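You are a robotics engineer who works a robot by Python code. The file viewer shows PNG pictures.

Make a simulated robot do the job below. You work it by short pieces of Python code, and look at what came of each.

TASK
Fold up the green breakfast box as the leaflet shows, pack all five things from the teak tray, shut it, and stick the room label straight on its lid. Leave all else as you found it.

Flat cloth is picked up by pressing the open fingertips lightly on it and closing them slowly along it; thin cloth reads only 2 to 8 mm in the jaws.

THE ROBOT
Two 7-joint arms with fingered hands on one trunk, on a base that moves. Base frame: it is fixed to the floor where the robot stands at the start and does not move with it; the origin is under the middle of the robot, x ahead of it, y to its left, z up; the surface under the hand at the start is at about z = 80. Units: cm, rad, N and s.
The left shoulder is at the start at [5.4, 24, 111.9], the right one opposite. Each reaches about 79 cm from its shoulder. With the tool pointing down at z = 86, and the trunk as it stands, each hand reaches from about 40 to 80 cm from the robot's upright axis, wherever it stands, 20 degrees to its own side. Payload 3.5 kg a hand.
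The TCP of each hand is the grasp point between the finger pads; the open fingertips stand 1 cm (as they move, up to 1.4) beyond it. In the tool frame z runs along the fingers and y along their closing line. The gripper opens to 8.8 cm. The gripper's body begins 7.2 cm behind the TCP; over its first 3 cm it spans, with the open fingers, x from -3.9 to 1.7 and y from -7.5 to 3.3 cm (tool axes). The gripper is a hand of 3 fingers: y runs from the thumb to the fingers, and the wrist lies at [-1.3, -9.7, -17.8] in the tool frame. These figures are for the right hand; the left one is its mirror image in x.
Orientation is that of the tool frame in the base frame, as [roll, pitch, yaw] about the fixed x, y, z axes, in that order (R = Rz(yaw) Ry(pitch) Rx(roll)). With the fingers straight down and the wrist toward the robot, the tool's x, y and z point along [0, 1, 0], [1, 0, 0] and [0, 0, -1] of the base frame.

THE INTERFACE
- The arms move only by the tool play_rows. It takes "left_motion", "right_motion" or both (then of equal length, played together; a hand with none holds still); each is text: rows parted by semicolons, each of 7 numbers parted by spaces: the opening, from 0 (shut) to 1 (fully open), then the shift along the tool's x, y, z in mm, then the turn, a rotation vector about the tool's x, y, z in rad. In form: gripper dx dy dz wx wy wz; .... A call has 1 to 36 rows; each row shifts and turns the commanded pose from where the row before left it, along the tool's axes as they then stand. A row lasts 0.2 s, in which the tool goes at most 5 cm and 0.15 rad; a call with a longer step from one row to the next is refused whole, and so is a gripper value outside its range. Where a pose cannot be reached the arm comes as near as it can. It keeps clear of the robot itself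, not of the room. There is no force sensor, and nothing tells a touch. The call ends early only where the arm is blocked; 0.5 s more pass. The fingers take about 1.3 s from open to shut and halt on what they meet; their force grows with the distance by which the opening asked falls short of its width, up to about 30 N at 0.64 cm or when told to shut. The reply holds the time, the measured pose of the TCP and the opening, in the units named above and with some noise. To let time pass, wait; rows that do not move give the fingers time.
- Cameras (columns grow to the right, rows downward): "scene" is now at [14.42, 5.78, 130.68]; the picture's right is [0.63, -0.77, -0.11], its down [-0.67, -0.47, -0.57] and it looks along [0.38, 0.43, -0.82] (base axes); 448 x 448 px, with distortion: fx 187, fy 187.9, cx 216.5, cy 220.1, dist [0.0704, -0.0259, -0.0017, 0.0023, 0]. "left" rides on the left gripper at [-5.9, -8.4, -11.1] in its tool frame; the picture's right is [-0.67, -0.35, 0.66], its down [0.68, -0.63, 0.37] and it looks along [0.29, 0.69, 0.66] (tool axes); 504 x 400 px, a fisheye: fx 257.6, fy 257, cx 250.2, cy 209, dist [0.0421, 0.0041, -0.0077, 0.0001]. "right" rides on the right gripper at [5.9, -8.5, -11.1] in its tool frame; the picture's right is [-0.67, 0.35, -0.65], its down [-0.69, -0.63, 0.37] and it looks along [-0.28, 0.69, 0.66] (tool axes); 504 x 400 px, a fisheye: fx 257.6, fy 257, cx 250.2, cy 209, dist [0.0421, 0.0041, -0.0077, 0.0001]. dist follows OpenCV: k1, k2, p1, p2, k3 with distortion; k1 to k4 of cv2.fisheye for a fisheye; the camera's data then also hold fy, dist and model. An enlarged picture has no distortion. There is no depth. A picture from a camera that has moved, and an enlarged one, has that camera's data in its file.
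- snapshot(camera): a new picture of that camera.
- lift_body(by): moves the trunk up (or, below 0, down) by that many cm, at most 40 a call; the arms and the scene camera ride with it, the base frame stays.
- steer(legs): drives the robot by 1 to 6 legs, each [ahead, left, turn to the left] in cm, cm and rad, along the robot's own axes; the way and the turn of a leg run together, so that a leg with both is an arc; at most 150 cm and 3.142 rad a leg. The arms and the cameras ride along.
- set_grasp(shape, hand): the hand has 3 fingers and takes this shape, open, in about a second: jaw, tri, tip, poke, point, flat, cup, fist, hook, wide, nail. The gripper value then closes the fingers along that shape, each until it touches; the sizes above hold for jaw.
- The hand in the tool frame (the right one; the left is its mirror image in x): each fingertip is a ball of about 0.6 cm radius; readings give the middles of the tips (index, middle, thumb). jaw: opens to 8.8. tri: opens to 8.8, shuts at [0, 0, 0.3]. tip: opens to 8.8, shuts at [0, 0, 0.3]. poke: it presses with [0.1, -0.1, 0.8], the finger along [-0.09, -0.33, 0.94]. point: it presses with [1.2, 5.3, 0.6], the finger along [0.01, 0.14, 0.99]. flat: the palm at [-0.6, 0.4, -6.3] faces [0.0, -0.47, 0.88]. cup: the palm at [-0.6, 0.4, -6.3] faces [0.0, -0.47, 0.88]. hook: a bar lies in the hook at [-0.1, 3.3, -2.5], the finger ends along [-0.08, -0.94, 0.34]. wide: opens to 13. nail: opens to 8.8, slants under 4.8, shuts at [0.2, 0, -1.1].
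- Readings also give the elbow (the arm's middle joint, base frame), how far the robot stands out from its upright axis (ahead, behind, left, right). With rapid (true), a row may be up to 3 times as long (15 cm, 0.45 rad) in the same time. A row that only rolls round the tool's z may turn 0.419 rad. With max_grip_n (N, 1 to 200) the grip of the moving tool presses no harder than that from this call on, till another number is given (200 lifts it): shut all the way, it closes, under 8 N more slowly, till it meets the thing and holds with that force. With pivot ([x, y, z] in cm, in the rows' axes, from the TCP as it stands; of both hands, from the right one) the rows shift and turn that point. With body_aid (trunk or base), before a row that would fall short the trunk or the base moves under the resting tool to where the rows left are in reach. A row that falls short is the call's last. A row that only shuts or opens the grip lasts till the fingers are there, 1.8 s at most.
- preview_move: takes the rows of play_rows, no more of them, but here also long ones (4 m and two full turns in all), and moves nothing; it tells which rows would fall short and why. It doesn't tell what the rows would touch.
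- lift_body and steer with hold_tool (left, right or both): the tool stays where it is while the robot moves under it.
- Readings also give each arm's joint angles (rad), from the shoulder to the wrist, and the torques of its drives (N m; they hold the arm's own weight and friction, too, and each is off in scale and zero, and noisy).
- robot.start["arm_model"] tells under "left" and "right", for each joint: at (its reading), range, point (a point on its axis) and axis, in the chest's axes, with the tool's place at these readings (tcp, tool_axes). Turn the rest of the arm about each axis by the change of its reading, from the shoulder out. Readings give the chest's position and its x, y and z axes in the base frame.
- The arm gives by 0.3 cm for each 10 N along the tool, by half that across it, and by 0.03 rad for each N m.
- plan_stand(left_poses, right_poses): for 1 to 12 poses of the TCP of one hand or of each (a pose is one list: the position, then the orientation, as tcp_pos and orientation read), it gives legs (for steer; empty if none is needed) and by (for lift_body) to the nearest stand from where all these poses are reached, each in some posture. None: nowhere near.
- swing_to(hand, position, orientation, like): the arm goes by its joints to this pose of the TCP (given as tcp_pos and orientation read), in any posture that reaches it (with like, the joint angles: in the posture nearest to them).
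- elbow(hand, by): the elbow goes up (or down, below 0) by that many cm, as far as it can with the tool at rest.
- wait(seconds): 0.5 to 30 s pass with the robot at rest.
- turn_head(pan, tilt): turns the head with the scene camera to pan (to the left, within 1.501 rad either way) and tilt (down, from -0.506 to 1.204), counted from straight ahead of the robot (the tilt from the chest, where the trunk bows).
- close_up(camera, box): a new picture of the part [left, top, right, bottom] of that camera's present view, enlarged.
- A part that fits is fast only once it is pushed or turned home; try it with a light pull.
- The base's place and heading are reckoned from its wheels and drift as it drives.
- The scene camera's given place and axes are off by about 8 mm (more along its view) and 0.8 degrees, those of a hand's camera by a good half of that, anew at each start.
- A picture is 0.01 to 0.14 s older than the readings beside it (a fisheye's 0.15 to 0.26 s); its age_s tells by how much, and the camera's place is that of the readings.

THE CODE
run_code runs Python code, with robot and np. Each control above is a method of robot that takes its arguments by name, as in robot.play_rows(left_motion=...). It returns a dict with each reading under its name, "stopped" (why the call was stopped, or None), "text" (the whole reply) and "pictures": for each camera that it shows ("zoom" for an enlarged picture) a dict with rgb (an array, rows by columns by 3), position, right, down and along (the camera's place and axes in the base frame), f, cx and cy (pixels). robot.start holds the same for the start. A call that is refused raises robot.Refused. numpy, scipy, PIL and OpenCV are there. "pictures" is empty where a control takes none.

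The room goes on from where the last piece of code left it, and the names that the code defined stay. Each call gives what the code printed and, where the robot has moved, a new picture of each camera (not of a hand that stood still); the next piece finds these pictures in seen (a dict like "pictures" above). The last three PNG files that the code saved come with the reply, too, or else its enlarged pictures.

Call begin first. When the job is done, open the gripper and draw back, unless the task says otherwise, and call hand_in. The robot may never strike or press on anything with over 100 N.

Request:
begin()

```text
The code runs in /workdir/runs/start0.
clock: 0.0
left_tcp_pos: [33.84, 43.92, 108.31]
left_orientation: [3.14, -0.001, 1.569]
left_gripper_width: 8.76
left_shape: jaw
left_fingertips: [[-0.53, 4.91, 0.21], [0.97, 5.0, 0.28], [-0.04, -4.96, 0.09]]
left_joint angles: [-0.391, 1.396, 1.175, 2.215, 2.194, -1.88, 1.019]
left_joint torques: [2.98, 7.21, 4.24, -1.19, -0.23, 0.18, 0.05]
left_elbow: [1.72, 53.84, 110.22]
right_tcp_pos: [33.96, 4.94, 104.43]
right_orientation: [-3.14, 0.0, 1.57]
right_gripper_width: 8.75
right_shape: jaw
right_fingertips: [[0.56, 4.89, 0.2], [-0.95, 4.97, 0.33], [0.02, -4.97, 0.09]]
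right_joint angles: [2.232, 0.56, -1.374, 2.192, -2.33, 1.951, -1.655]
right_joint torques: [6.79, 4.03, 4.8, -1.74, -0.47, -0.08, 0.13]
right_elbow: [34.2, -22.27, 129.78]
trunk travel left (down, up): [-20.0, 25.5]
robot x, y, heading: [0.09, -0.06, 0.001]
stands out: [42.3, 23.0, 60.4, 30.1]
chest position: [2.39, 0.24, 112.2]
chest axes: [[0.9849, -0.0003, -0.173], [0.0, 1.0, -0.0018], [0.173, 0.0018, 0.9849]]
head pan, tilt: [0.696, 0.829]
at 0 s; pictures: scene, right, left
```

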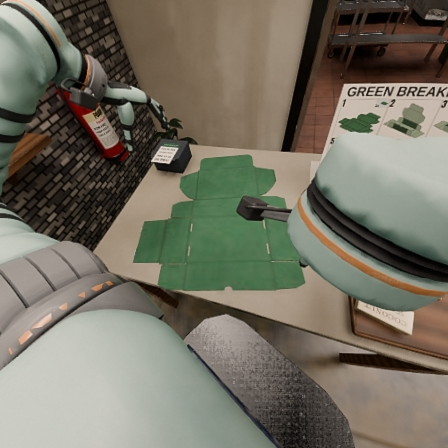

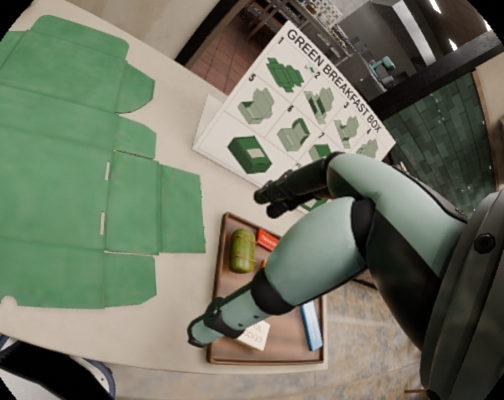

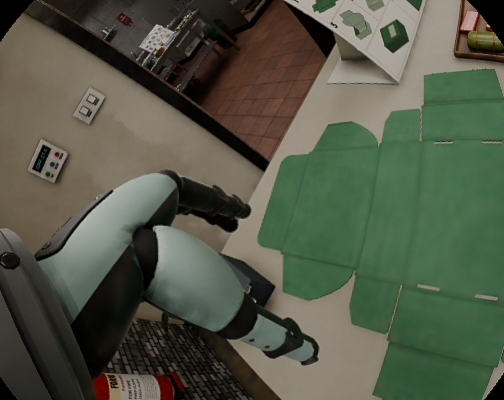

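```python
print(robot.start.keys())
import pprint
pprint.pprint(robot.start["arm_model"])
for k,v in robot.start["pictures"].items():
    print(k,{a:b for a,b in v.items() if a!='rgb'})
r=robot.close_up(camera="right",box=[190,10,410,220])
print(r['text'])
r=robot.close_up(camera="scene",box=[120,120,320,320])
```

```text
dict_keys(['stopped', 'text', 'clock', 'left_tcp_pos', 'left_orientation', 'left_gripper_width', 'left_shape', 'left_fingertips', 'left_joint angles', 'left_joint torques', 'left_elbow', 'right_tcp_pos', 'right_orientation', 'right_gripper_width', 'right_shape', 'right_fingertips', 'right_joint angles', 'right_joint torques', 'right_elbow', 'trunk travel left (down, up)', 'robot x, y, heading', 'stands out', 'chest position', 'chest axes', 'head pan, tilt', 'pictures', 'arm_model'])
{'left': {'at': [-0.39078,
                 1.39626,
                 1.17548,
                 2.21535,
                 2.19336,
                 -1.88042,
                 1.0198],
          'axis': [[0.0009, -0.9548, -0.2973],
                   [0.9253, 0.1135, -0.3617],
                   [0.174, -0.9748, 0.1393],
                   [0.7242, 0.0309, -0.6889],
                   [-0.638, 0.4092, -0.6523],
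                   [-0.8689, -0.4525, -0.2008],
                   [-0.732, -0.0021, 0.6813]],
          'point': [[3.73, 17.09, 0.12],
                    [2.97, 23.79, 0.27],
                    [1.4, 32.6, -0.99],
                    [-0.34, 53.78, -1.87],
                    [6.25, 52.67, 5.01],
                    [18.65, 44.72, 17.69],
                    [22.68, 44.73, 13.95]],
          'range': [[-1.15192, 2.96706],
                    [-0.40143, 2.56563],
                    [-2.56563, 2.56563],
                    [0.03491, 2.51327],
                    [-2.86234, 2.86234],
                    [-2.86234, 2.86234],
                    [-3.00197, 3.00197]],
          'slides': [False, False, False, False, False, False, False],
          'tcp': [31.29, 43.5, 1.87],
          'tool_axes': [[0.0003, 1.0, 0.0034],
                        [0.9846, -0.0009, 0.1746],
                        [0.1746, 0.0033, -0.9846]]},
 'right': {'at': [2.23315,
                  0.55955,
                  -1.37392,
                  2.19266,
                  -2.32967,
                  1.9518,
                  -1.65457],
           'axis': [[-0.0003, -0.9559, 0.2938],
                    [0.6166, -0.2315, -0.7525],
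                    [0.7608, -0.0705, 0.6451],
                    [-0.6443, 0.0371, 0.7639],
                    [-0.38, 0.8513, -0.3619],
                    [-0.2231, 0.0748, -0.9719],
                    [0.7311, 0.0026, -0.6823]],
           'point': [[3.74, -17.51, 0.06],
                     [5.31, -23.3, 3.12],
                     [12.18, -23.94, 8.95],
                     [28.44, -22.54, 22.6],
                     [26.88, -13.25, 20.83],
                     [19.5, 3.3, 13.8],
                     [23.52, 3.32, 10.04]],
           'range': [[-1.15192, 2.96706],
                     [-0.40143, 2.56563],
                     [-2.56563, 2.56563],
                     [0.03491, 2.51327],
                     [-2.86234, 2.86234],
                     [-2.86234, 2.86234],
                     [-3.00197, 3.00197]],
           'slides': [False, False, False, False, False, False, False],
           'tcp': [32.12, 4.63, -2.04],
           'tool_axes': [[-0.0011, 1.0, 0.0027],
                         [0.9849, 0.0006, 0.1733],
                         [0.1733, 0.0028, -0.9849]]}}
scene {'position': array([ 14.42,   5.78, 130.68]), 'right': array([ 0.6318, -0.7673, -0.1096]), 'down': array([-0.6736, -0.4737, -0.5673]), 'along': array([ 0.3834,  0.4322, -0.8162]), 'f': 187.0, 'cx': 216.5, 'cy': 220.1, 'fy': 187.9, 'dist': array([ 0.0704, -0.0259, -0.0017,  0.0023,  0.    ]), 'model': 'radial', 'age_s': 0.109}
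right {'position': array([ 25.37,  10.92, 115.49]), 'right': array([ 0.3522, -0.6682,  0.6554]), 'down': array([-0.6289, -0.6875, -0.3629]), 'along': array([ 0.6931, -0.2844, -0.6624]), 'f': 257.6, 'cx': 250.2, 'cy': 209.0, 'fy': 257.0, 'dist': array([ 0.0421,  0.0041, -0.0077,  0.0001]), 'model': 'fisheye', 'age_s': 0.206}
left {'position': array([ 25.26,  37.99, 119.27]), 'right': array([-0.3494, -0.671 , -0.6539]), 'down': array([-0.6304,  0.6847, -0.3658]), 'along': array([ 0.6933,  0.2844, -0.6622]), 'f': 257.6, 'cx': 250.2, 'cy': 209.0, 'fy': 257.0, 'dist': array([ 0.0421,  0.0041, -0.0077,  0.0001]), 'model': 'fisheye', 'age_s': 0.234}
1.66 times; it has an f, cx and cy of its own
at 0 s; pictures: 002_zoom.png, 003_zoom.png
```

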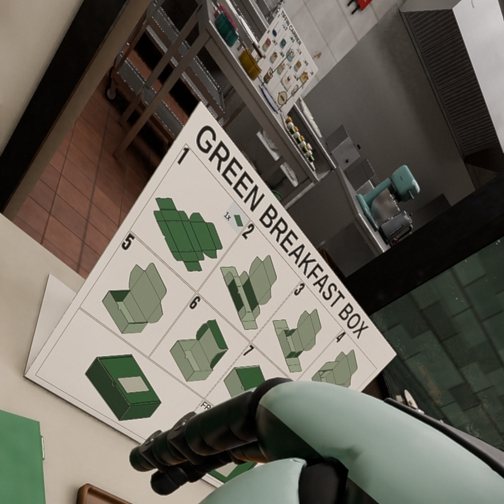

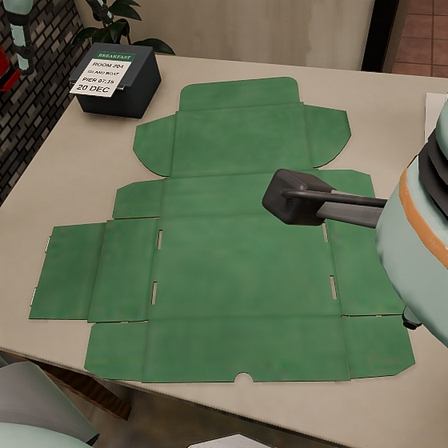

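```python
import cv2, time
from scipy.spatial.transform import Rotation as Rot
from PIL import Image
np.set_printoptions(precision=2,suppress=True,linewidth=160)
S={'last':robot.start}
def upd(r):
    if 'left_tcp_pos' in r: S['last']=r
    return r
def ray(p,u,v):
    K=np.array([[p['f'],0,p['cx']],[0,p.get('fy',p['f']),p['cy']],[0,0,1.]])
    pt=np.array([[[u,v]]],float)
    m=p.get('model')
    if m=='fisheye': xy=cv2.fisheye.undistortPoints(pt,K,np.array(p['dist'],float))[0,0]
    elif m=='radial': xy=cv2.undistortPointsIter(pt,K,np.array(p['dist'],float),None,None,(3,50,1e-9))[0,0]
    else: xy=np.array([(u-p['cx'])/p['f'],(v-p['cy'])/p.get('fy',p['f'])])
    d=xy[0]*np.array(p['right'])+xy[1]*np.array(p['down'])+np.array(p['along'])
    return np.array(p['position'],float),d/np.linalg.norm(d)
def onz(p,u,v,z=80):
    o,d=ray(p,u,v); return o+d*(z-o[2])/d[2]
def proj(p,X):
    X=np.atleast_2d(np.array(X,float))-np.array(p['position'])
    c=np.stack([X@np.array(p['right']),X@np.array(p['down']),X@np.array(p['along'])],1)
    K=np.array([[p['f'],0,p['cx']],[0,p.get('fy',p['f']),p['cy']],[0,0,1.]])
    m=p.get('model')
    if m=='fisheye': uv=cv2.fisheye.projectPoints(c[None],np.zeros(3),np.zeros(3),K,np.array(p['dist'],float))[0][0]
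    elif m=='radial': uv=cv2.projectPoints(c,np.zeros(3),np.zeros(3),K,np.array(p['dist'],float))[0][:,0]
    else: uv=np.stack([c[:,0]/c[:,2]*K[0,0]+K[0,2],c[:,1]/c[:,2]*K[1,1]+K[1,2]],1)
    return uv
def tri(obs):
    A=np.zeros((3,3));b=np.zeros(3)
    rs=[ray(*o) for o in obs]
    for o,d in rs:
        M=np.eye(3)-np.outer(d,d);A+=M;b+=M@o
    X=np.linalg.solve(A,b)
    return X,[np.linalg.norm(np.cross(X-o,d)) for o,d in rs]
def save(img,name):
    Image.fromarray(np.ascontiguousarray(img).astype(np.uint8)).save(name)
P=robot.start['pictures']
z=r['pictures']['zoom']
print({a:b for a,b in z.items() if a!='rgb'})
for n,(u,v) in dict(fl=(143,381),fr=(350,380),bl=(150,321),br=(341,316),notch=(243,378),lidl=(177,111),lidr=(303,102),sl=(29,319),sl2=(53,226)).items():
    print(n,onz(z,u,v))
print(tri([(z,243,376),(P['right'],10,300)]))
print(tri([(z,29,319),(P['left'],373,399)]))
print(tri([(z,177,111),(P['left'],281,252)]))
```

```text
{'position': array([ 14.42,   5.78, 130.68]), 'right': array([ 0.63, -0.77, -0.11]), 'down': array([-0.67, -0.47, -0.57]), 'along': array([ 0.38,  0.43, -0.82]), 'f': 426.2, 'cx': 217.0, 'cy': 223.6, 'age_s': 0.109}
fl [15.68 25.44 80.  ]
fr [30.38  6.69 80.  ]
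bl [21.52 30.04 80.  ]
br [36.4  11.33 80.  ]
notch [23.19 16.32 80.  ]
lidl [53.21 54.4  80.  ]
lidr [67.09 36.69 80.  ]
sl [11.81 43.42 80.  ]
sl2 [23.32 53.04 80.  ]
(array([23.32, 16.31, 80.35]), [np.float64(0.06492754151228786), np.float64(0.06492754151227918)])
(array([14.62, 63.95, 51.15]), [np.float64(4.3247474327265945), np.float64(4.324747432726594)])
(array([51.78, 53.22, 81.03]), [np.float64(0.513310166956455), np.float64(0.5133101669564513)])
at 0 s; pictures: none, as the robot has not moved
```

```python
def pose(h,r=None):
    r=r or S['last']
    return np.array(r[h+'_tcp_pos'],float),Rot.from_euler('xyz',r[h+'_orientation']).as_matrix()
def fmt(rows): return '; '.join(' '.join('%.4f'%x for x in r) for r in rows)
def relrows(p,R,wps):
    rows=[]
    for (q,Q,g) in wps:
        d=R.T@(q-p)*10; w=Rot.from_matrix(R.T@Q).as_rotvec()
        rows.append([g,*d,*w]); p,R=q,Q
    return rows
def interp(p,R,q,Q,g,step=3.0,ang=0.13,n=None):
    w=Rot.from_matrix(R.T@Q).as_rotvec()
    if n is None: n=max(1,int(np.ceil(max(np.linalg.norm(q-p)/step,np.linalg.norm(w)/ang))))
    return [(p+(q-p)*k/n,R@Rot.from_rotvec(w*k/n).as_matrix(),g) for k in range(1,n+1)]
p,R=pose('right')
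q=np.array([36,-25,112.]);Q=Rot.from_euler('z',-0.3).as_matrix()@R
rows=relrows(p,R,interp(p,R,q,Q,1))
print(robot.preview_move(right_motion=fmt(rows))['text'])
r=upd(robot.play_rows(right_motion=fmt(rows)));print(r['text'])
r=upd(robot.turn_head(pan=0.1,tilt=0.6));print(r['text'])
```

```text
every row is in reach
right fingertips at the last pose, as now bent (base frame): [[40.7, -26.0, 111.9], [40.4, -27.4, 111.8], [31.1, -23.6, 112.0]]
clock: 3.3
left_tcp_pos: [33.75, 43.84, 108.41]
left_orientation: [-3.142, -0.001, 1.569]
left_gripper_width: 8.76
left_shape: jaw
left_fingertips: [[-0.53, 4.91, 0.21], [0.97, 5.0, 0.28], [-0.04, -4.96, 0.09]]
left_joint angles: [-0.398, 1.393, 1.164, 2.215, 2.182, -1.866, 1.009]
left_joint torques: [2.85, 7.11, 4.0, -1.03, -0.23, 0.2, 0.03]
left_elbow: [1.78, 53.63, 110.49]
right_tcp_pos: [35.81, -25.09, 112.02]
right_orientation: [-3.137, 0.002, 1.272]
right_gripper_width: 8.76
right_shape: jaw
right_fingertips: [[0.56, 4.89, 0.2], [-0.95, 4.97, 0.33], [0.02, -4.97, 0.09]]
right_joint angles: [1.379, 1.487, -0.356, 2.478, -2.566, 2.564, -2.625]
right_joint torques: [4.13, 4.05, 3.57, -2.6, -0.6, -0.45, 0.08]
right_elbow: [21.96, -49.9, 119.65]
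right joints allow a turn about the tool's z of: [5.236, -0.524]
trunk travel left (down, up): [-20.0, 25.5]
robot x, y, heading: [0.09, -0.06, 0.001]
stands out: [41.8, 23.0, 60.2, 56.4]
chest position: [2.15, 0.11, 112.5]
chest axes: [[0.9857, -0.0001, -0.1688], [0.0001, 1.0, -0.0004], [0.1688, 0.0004, 0.9857]]
head pan, tilt: [0.696, 0.829]
clock: 4.7
left_tcp_pos: [33.78, 43.86, 108.39]
left_orientation: [-3.142, 0.001, 1.57]
left_gripper_width: 8.76
left_shape: jaw
left_fingertips: [[-0.53, 4.91, 0.21], [0.97, 5.0, 0.28], [-0.04, -4.96, 0.09]]
left_joint angles: [-0.398, 1.393, 1.164, 2.215, 2.18, -1.866, 1.009]
left_joint torques: [2.99, 7.46, 4.06, -1.09, -0.21, 0.17, 0.08]
left_elbow: [1.78, 53.63, 110.49]
right_tcp_pos: [35.85, -25.07, 112.01]
right_orientation: [-3.137, 0.002, 1.272]
right_gripper_width: 8.76
right_shape: jaw
right_fingertips: [[0.56, 4.89, 0.2], [-0.95, 4.97, 0.33], [0.02, -4.97, 0.09]]
right_joint angles: [1.379, 1.487, -0.358, 2.478, -2.566, 2.564, -2.627]
right_joint torques: [4.66, 3.64, 4.02, -2.42, -0.52, -0.44, 0.12]
right_elbow: [21.96, -49.9, 119.65]
trunk travel left (down, up): [-20.0, 25.5]
robot x, y, heading: [0.09, -0.06, 0.001]
stands out: [41.9, 23.0, 60.2, 56.3]
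chest position: [2.18, 0.12, 112.5]
chest axes: [[0.9856, -0.0001, -0.169], [0.0, 1.0, -0.0006], [0.169, 0.0006, 0.9856]]
head pan, tilt: [0.099, 0.602]
at 5 s; pictures: scene, right
```

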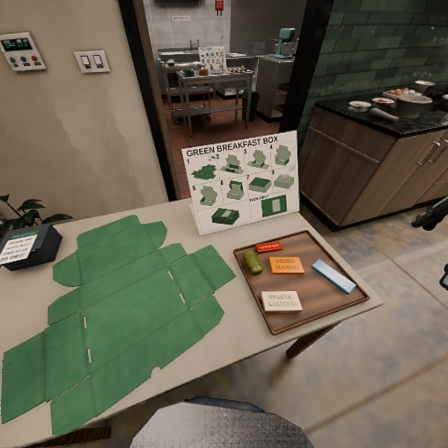

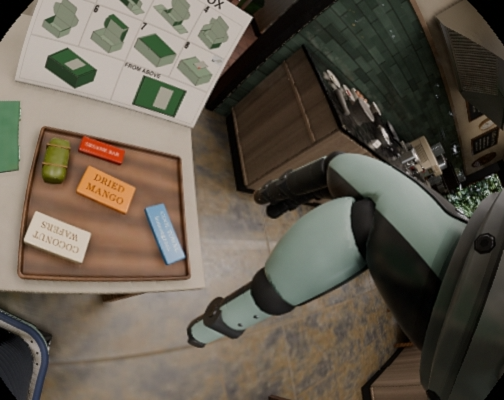

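```python
P1=dict(seen)
a=robot.close_up(camera="scene",box=[180,130,305,240])
b=robot.close_up(camera="scene",box=[182,145,252,215])
c=robot.close_up(camera="scene",box=[232,138,302,208])
def up(r,name,s=2):
    im=r['pictures']['zoom']['rgb']; save(cv2.resize(im,None,fx=s,fy=s,interpolation=cv2.INTER_CUBIC),name)
up(a,'a.png');up(b,'b.png');up(c,'c.png')
```

```text
at 5 s; pictures: a.png, b.png, c.png
```

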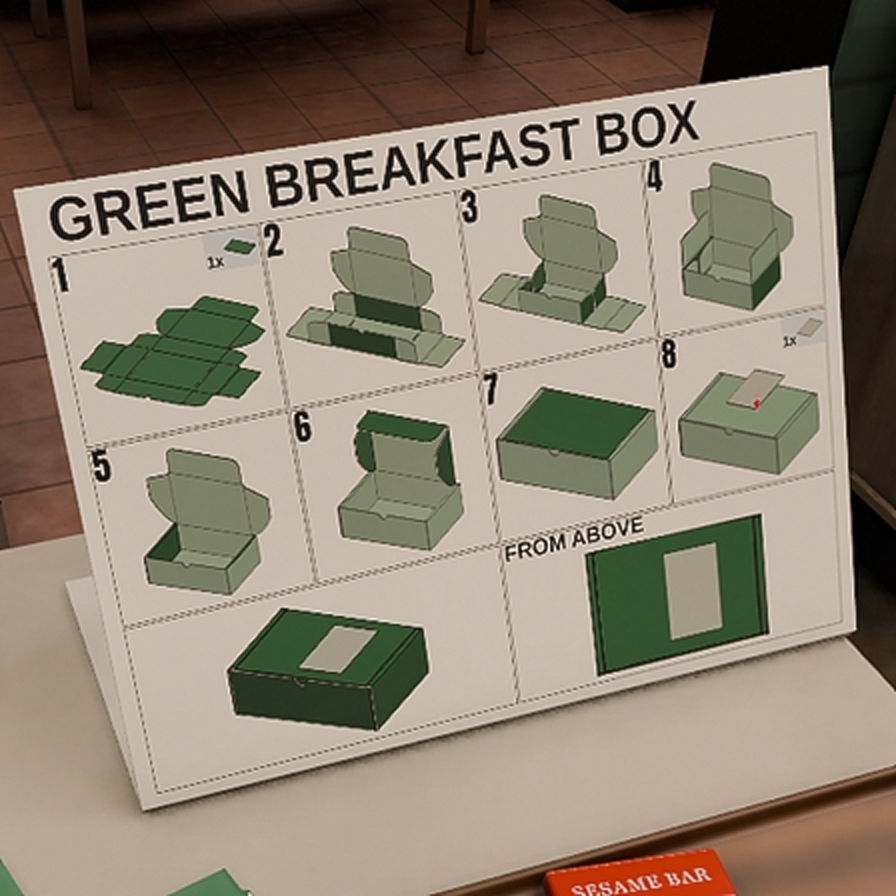

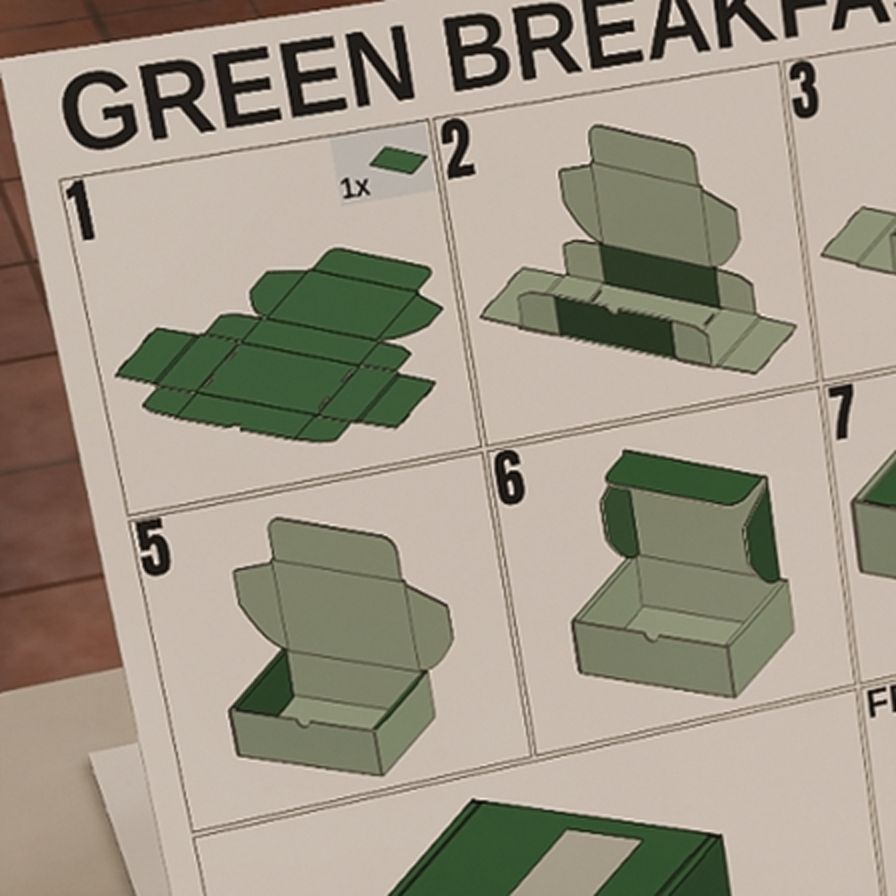

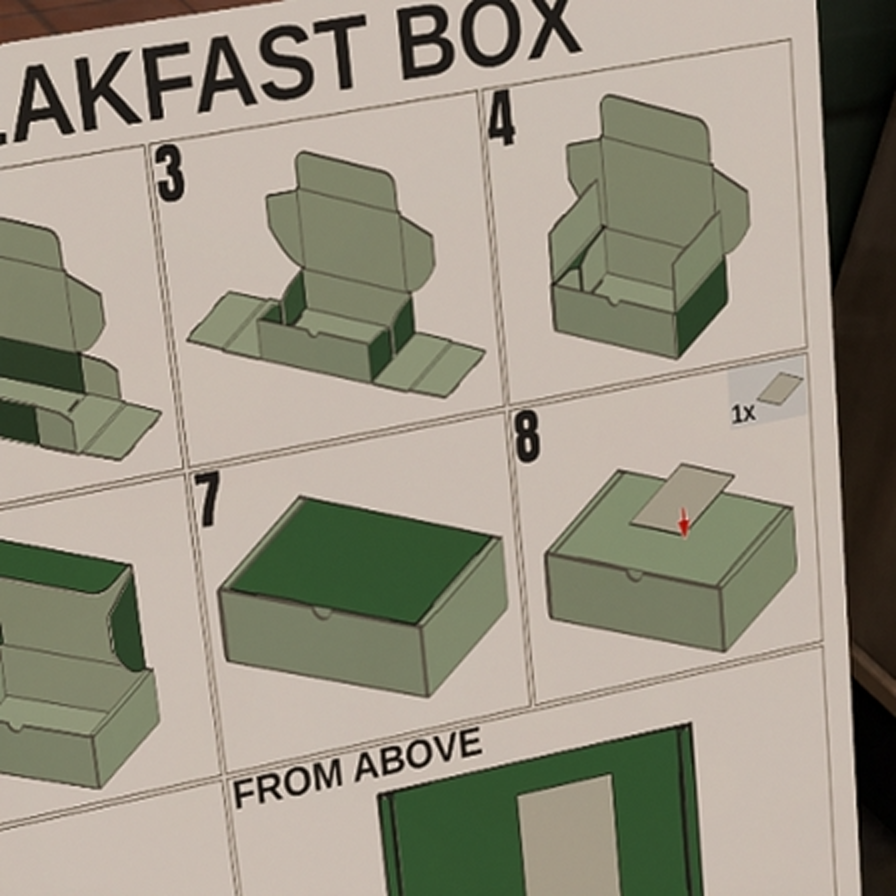

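```python
d=robot.close_up(camera="scene",box=[250,185,298,233])
up(d,'a.png')
def ortho(p,origin,ang,xr,yr,z=80,res=10):
    # image: up = ahead(a), left = left(b)
    A=np.array([np.cos(ang),np.sin(ang),0]);B=np.array([-np.sin(ang),np.cos(ang),0])
    aa=np.arange(xr[1],xr[0],-1/res);bb=np.arange(yr[1],yr[0],-1/res)
    X=np.array([origin[0],origin[1],z])+aa[:,None,None]*A+bb[None,:,None]*B
    Xf=X.reshape(-1,3)
    uv=proj(p,Xf).reshape(len(aa),len(bb),2).astype(np.float32)
    behind=((Xf-np.array(p['position']))@np.array(p['along'])<=0).reshape(len(aa),len(bb))
    uv[behind]=-10
    return cv2.remap(p['rgb'],uv[...,0],uv[...,1],cv2.INTER_CUBIC)
def grid(im,xr,yr,res,step=10):
    im=im.copy()
    for a in np.arange(np.ceil(xr[0]/step)*step,xr[1],step):
        y=int(round((xr[1]-a)*res));cv2.line(im,(0,y),(12,y),(255,0,0),1);cv2.putText(im,'%g'%a,(14,y+4),0,0.4,(255,0,0),1)
        for b in np.arange(np.ceil(yr[0]/step)*step,yr[1],step):
            x=int(round((yr[1]-b)*res));cv2.drawMarker(im,(x,y),(255,0,0),0,5,1)
    for b in np.arange(np.ceil(yr[0]/step)*step,yr[1],step):
        x=int(round((yr[1]-b)*res));cv2.putText(im,'%g'%b,(x-8,12),0,0.4,(255,0,0),1)
    return im
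xr=(10,110);yr=(-75,60)
save(grid(ortho(P1['scene'],(0,0),0.665,xr,yr,res=7),xr,yr,7),'b.png')
save(grid(ortho(P['scene'],(0,0),0.665,xr,yr,res=7),xr,yr,7),'c.png')
```

```text
at 5 s; pictures: a.png, b.png, c.png
```

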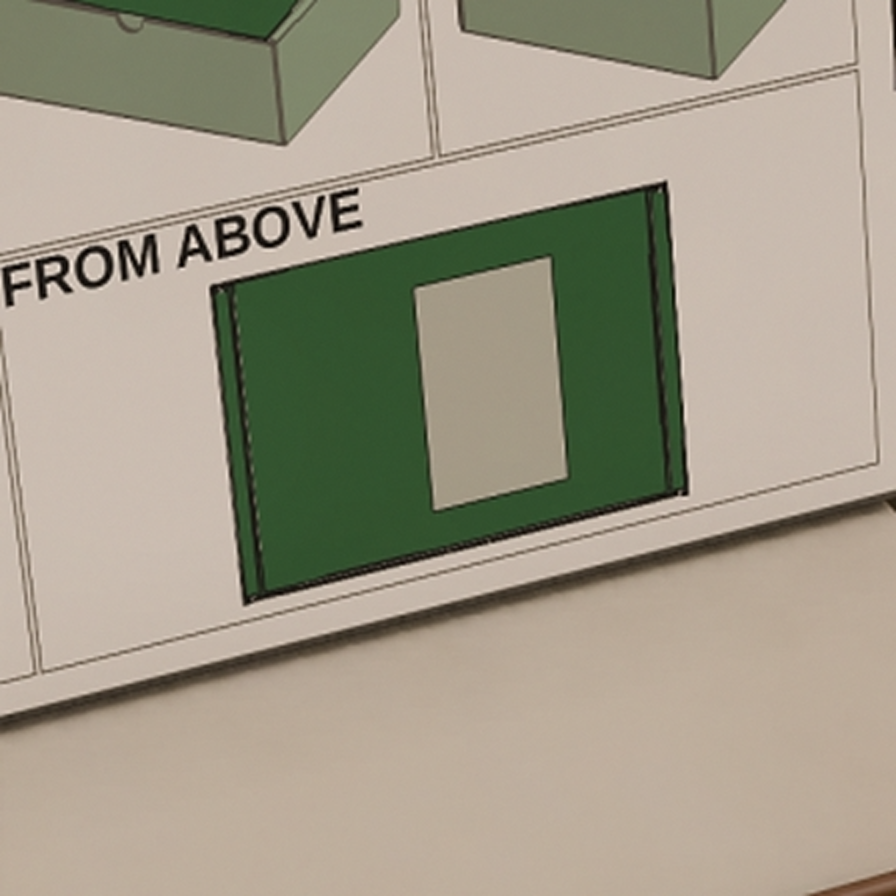

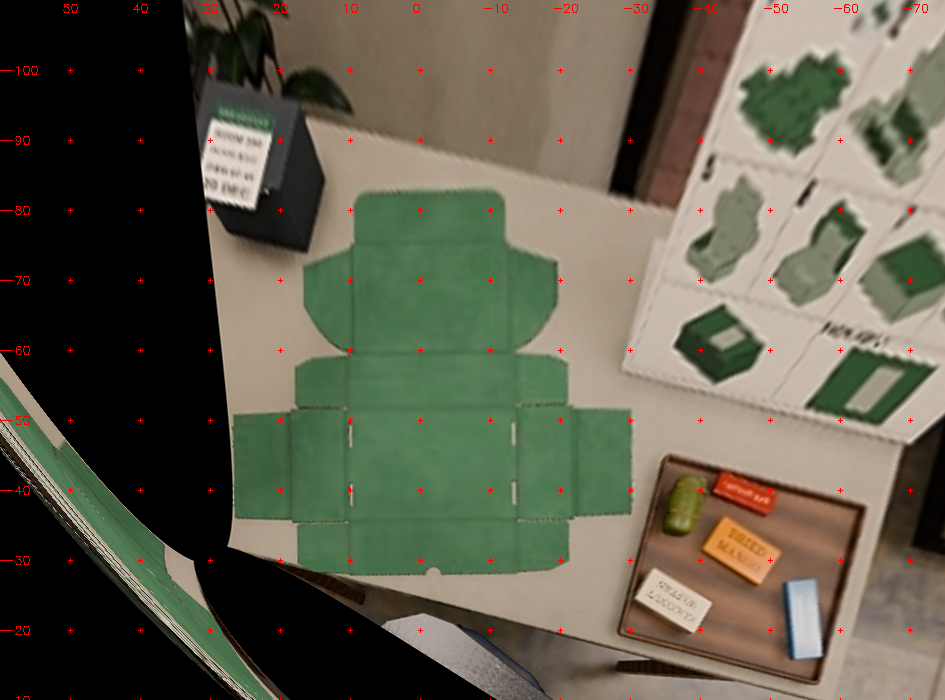

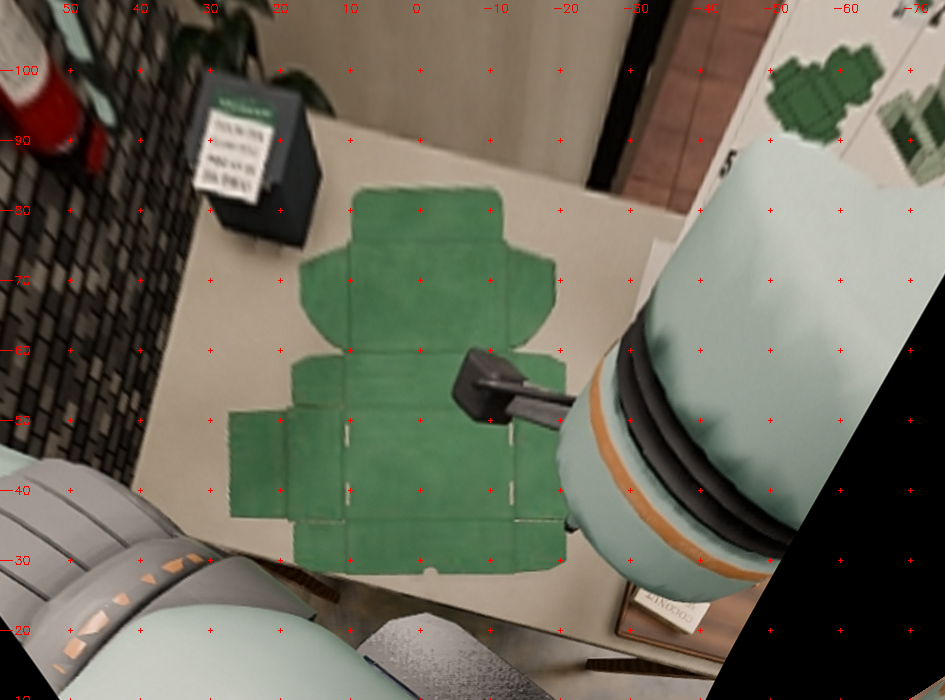

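```python
r=upd(robot.turn_head(pan=1.5,tilt=0.6));PL=r['pictures']['scene']
save(cv2.resize(PL['rgb'],None,fx=2,fy=2,interpolation=cv2.INTER_CUBIC),'a.png')
r=upd(robot.turn_head(pan=-1.5,tilt=0.7));PR=r['pictures']['scene']
save(cv2.resize(PR['rgb'],None,fx=2,fy=2,interpolation=cv2.INTER_CUBIC),'b.png')
r=upd(robot.turn_head(pan=0.665,tilt=0.75));PC=r['pictures']['scene']
save(cv2.resize(PC['rgb'],None,fx=2,fy=2,interpolation=cv2.INTER_CUBIC),'c.png')
```

```text
Traceback (most recent call last):
  File "code6", line 2, in <module>
    r=upd(robot.turn_head(pan=1.5,tilt=0.6));PL=r['pictures']['scene']
                                                ~~~~~~~~~~~~~^^^^^^^^^
KeyError: 'scene'
at 7 s; pictures: scene
```

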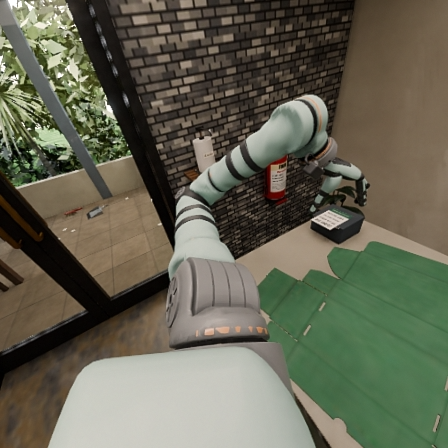

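```python
def snap(c='scene'): return robot.snapshot(camera=c)['pictures'][c]
def zoom(c,box): return robot.close_up(camera=c,box=[int(round(x)) for x in box])['pictures']['zoom']
def big(p,name,s=2): save(cv2.resize(p['rgb'],None,fx=s,fy=s,interpolation=cv2.INTER_CUBIC),name)
PL=seen['scene']
print('wall foot',onz(PL,168,290,0),onz(PL,305,222,0),onz(PL,60,338,0))
print('ext',tri([(PL,277,198),(P['scene'],113,158)]))
r=upd(robot.turn_head(pan=-1.5,tilt=0.7));PR=snap();big(PR,'a.png')
r=upd(robot.turn_head(pan=0.665,tilt=0.75));PC=snap();big(PC,'b.png')
```

```text
wall foot [-49.52 112.87   0.  ] [ 94.14 170.03   0.  ] [-128.39   88.02    0.  ]
ext (array([37.74, 95.01, 80.74]), [np.float64(1.13741616376925), np.float64(1.1374161637692282)])
at 12 s; pictures: scene, a.png, b.png
```

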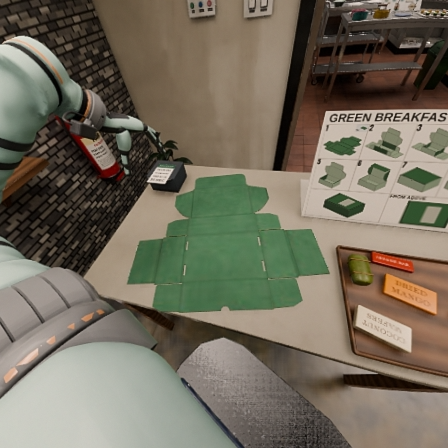

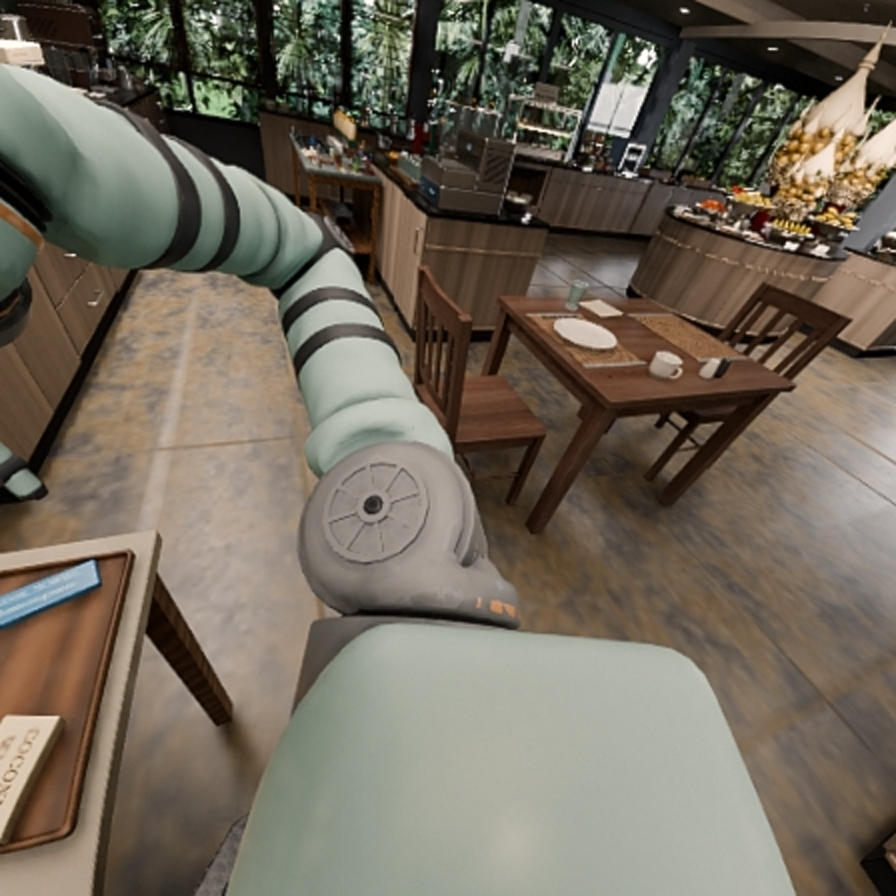

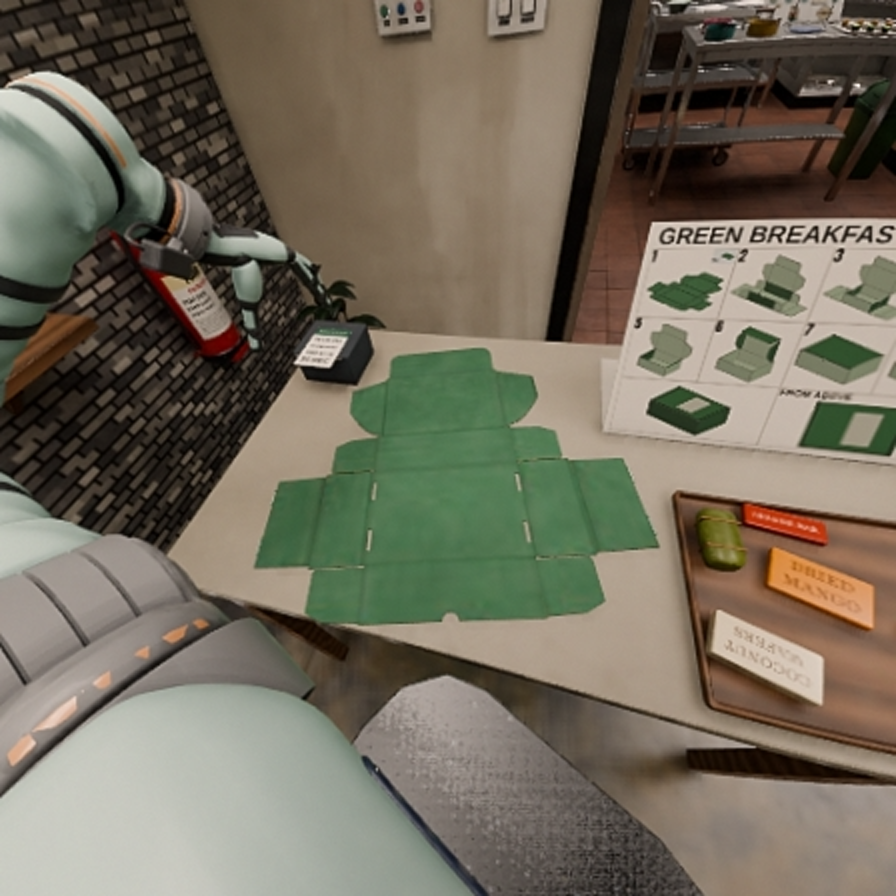

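```python
Z1=zoom('scene',[120,225,215,320]);big(Z1,'a.png')
Z2=zoom('scene',[245,220,340,315]);big(Z2,'b.png')
Z3=zoom('scene',[135,145,205,215]);big(Z3,'c.png')
```

```text
at 12 s; pictures: a.png, b.png, c.png
```

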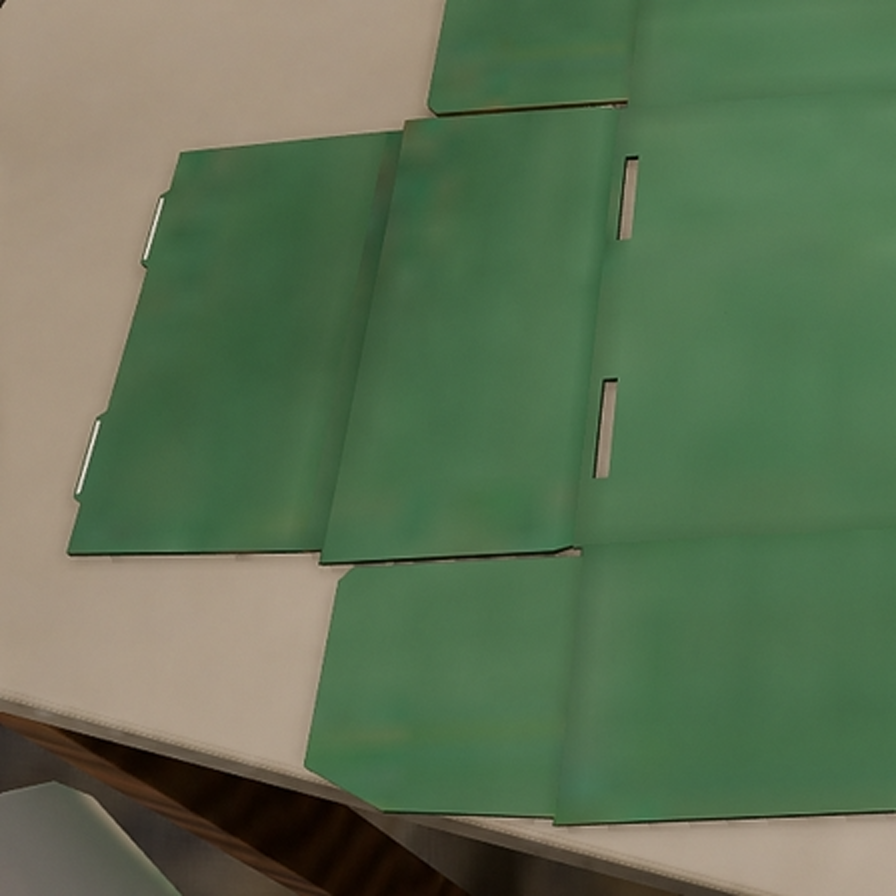

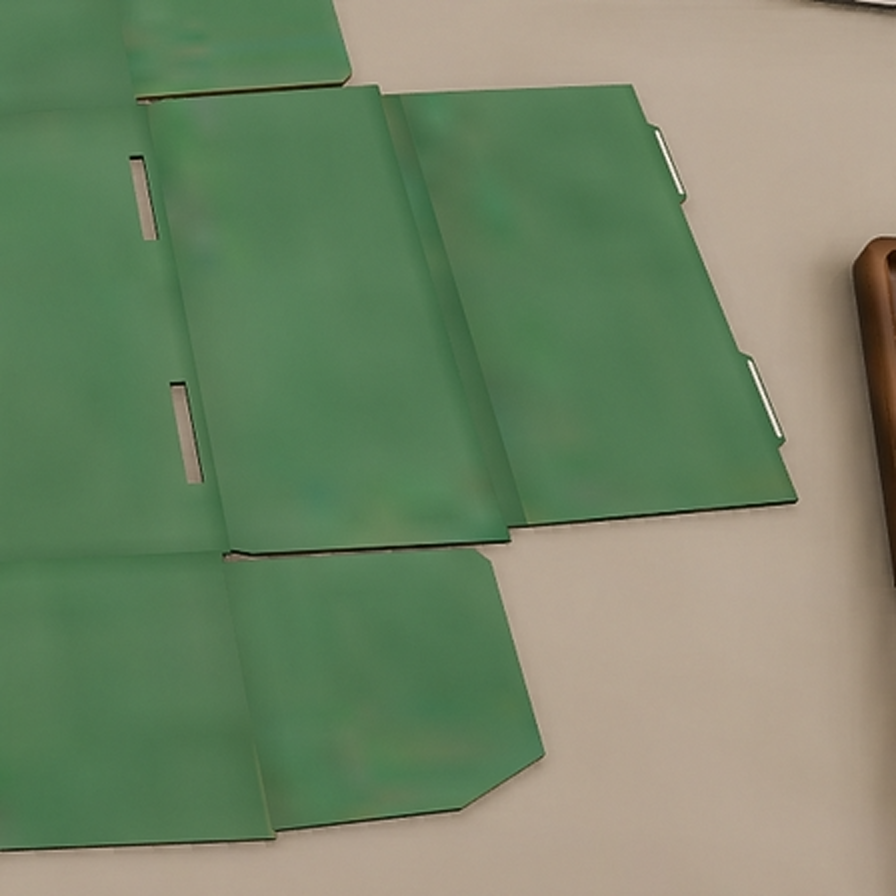

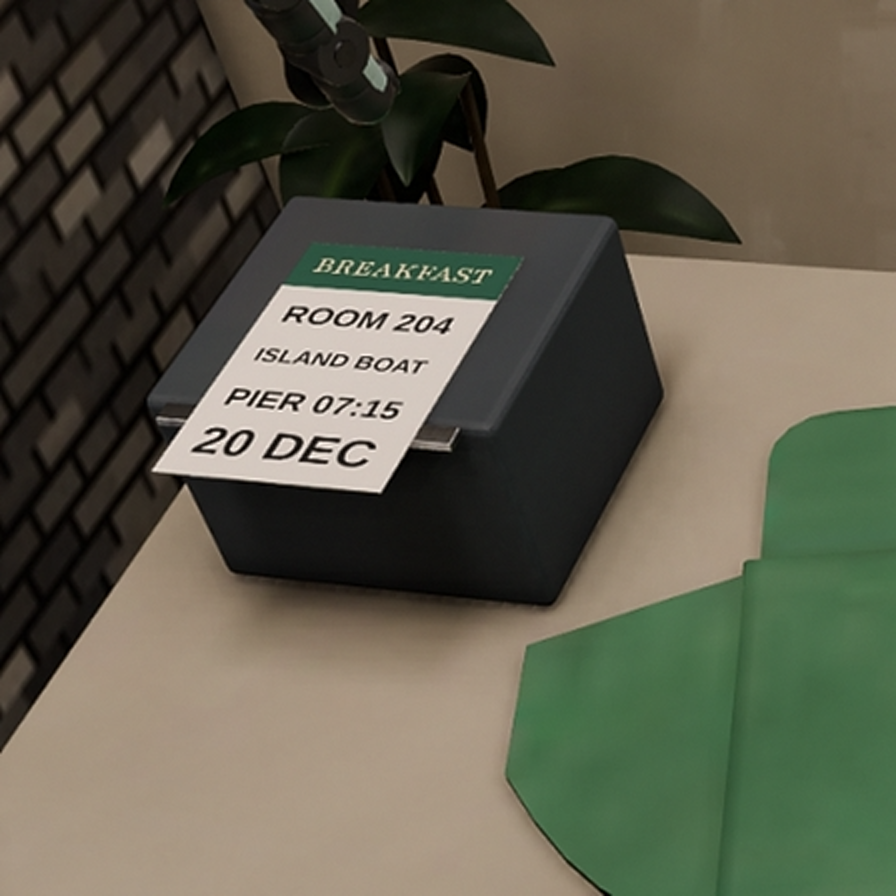

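```python
p,R=pose('left')
q=np.array([38,30,110.]);Q=Rot.from_euler('z',0.0).as_matrix()@R
rows=relrows(p,R,interp(p,R,q,Q,1))
print(robot.preview_move(left_motion=fmt(rows))['text'])
r=upd(robot.play_rows(left_motion=fmt(rows)))
r=upd(robot.steer(legs=[[-8.0,-8.5,0],[0,0,0.67]]));print(r['text'])
r=upd(robot.turn_head(pan=0.0,tilt=0.7))
```

```text
every row is in reach
left fingertips at the last pose, as now bent (base frame): [[42.8, 29.4, 109.8], [42.9, 30.8, 109.7], [32.9, 29.9, 109.9]]
clock: 17.0
left_tcp_pos: [2.57, 38.44, 109.99]
left_orientation: [-3.141, 0.003, 2.25]
left_gripper_width: 8.76
left_shape: jaw
left_fingertips: [[-0.53, 4.91, 0.21], [0.97, 5.0, 0.28], [-0.04, -4.96, 0.09]]
left_joint angles: [-0.316, 1.876, 1.009, 2.328, 2.091, -1.578, 1.428]
left_joint torques: [6.59, 5.89, 3.91, -2.8, -0.46, 0.1, 0.03]
left_elbow: [-33.66, 37.79, 122.58]
right_tcp_pos: [35.38, -5.53, 112.1]
right_orientation: [-3.139, 0.003, 1.955]
right_gripper_width: 8.76
right_shape: jaw
right_fingertips: [[0.56, 4.89, 0.2], [-0.95, 4.97, 0.33], [0.02, -4.97, 0.09]]
right_joint angles: [1.377, 1.489, -0.353, 2.484, -2.564, 2.564, -2.621]
right_joint torques: [4.03, 3.93, 3.72, -2.51, -0.57, -0.49, 0.14]
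right_elbow: [40.17, -33.69, 119.63]
trunk travel left (down, up): [-20.3, 25.1]
robot x, y, heading: [-7.87, -8.88, 0.685]
stands out: [44.4, 25.8, 59.5, 56.3]
chest position: [-6.49, -7.2, 112.44]
chest axes: [[0.765, 0.6216, -0.1685], [-0.6307, 0.776, -0.0009], [0.1302, 0.1069, 0.9857]]
head pan, tilt: [0.667, 0.749]
at 18 s; pictures: scene, right, left
```

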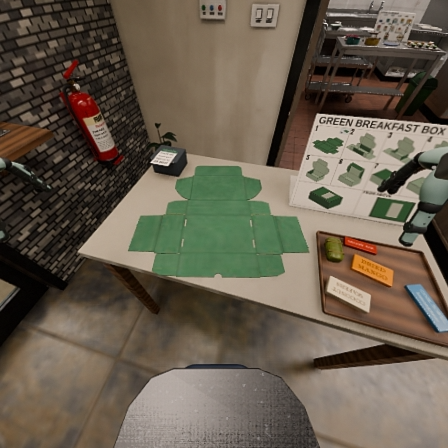

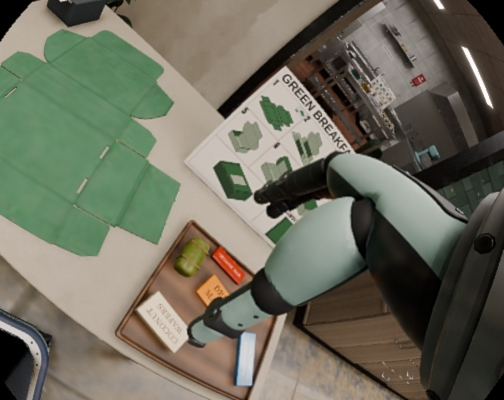

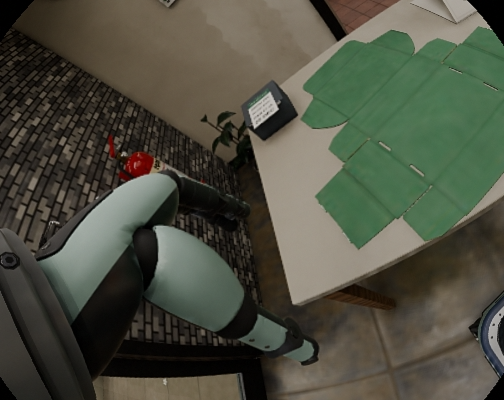

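```python
sc=seen['scene']
Zb=zoom('scene',[120,150,320,300]);big(Zb,'a.png')
xr=(25,90);yr=(-35,35)
save(grid(ortho(Zb,(0,0),0.67,xr,yr,z=80.2,res=14),xr,yr,14,5),'b.png')
print(robot.preview_move(left_motion='1 0 0 0 0 0 0',right_motion='1 0 0 0 0 0 0'))
print([x for x in dir(robot) if not x.startswith('_')])
```

```text
{'stopped': None, 'text': 'every row is in reach\nleft fingertips at the last pose, as now bent (base frame): [[6.7, 41.1, 109.9], [5.9, 42.3, 109.8], [-1.3, 35.3, 110.0]]\nright fingertips at the last pose, as now bent (base frame): [[39.7, -3.2, 111.9], [40.4, -4.5, 111.8], [30.7, -7.4, 112.0]]', 'every row is in reach': '', 'left fingertips at the last pose, as now bent (base frame)': [[6.7, 41.1, 109.9], [5.9, 42.3, 109.8], [-1.3, 35.3, 110.0]], 'right fingertips at the last pose, as now bent (base frame)': [[39.7, -3.2, 111.9], [40.4, -4.5, 111.8], [30.7, -7.4, 112.0]], 'pictures': {}}
['Refused', 'start']
at 18 s; pictures: scene, a.png, b.png
```

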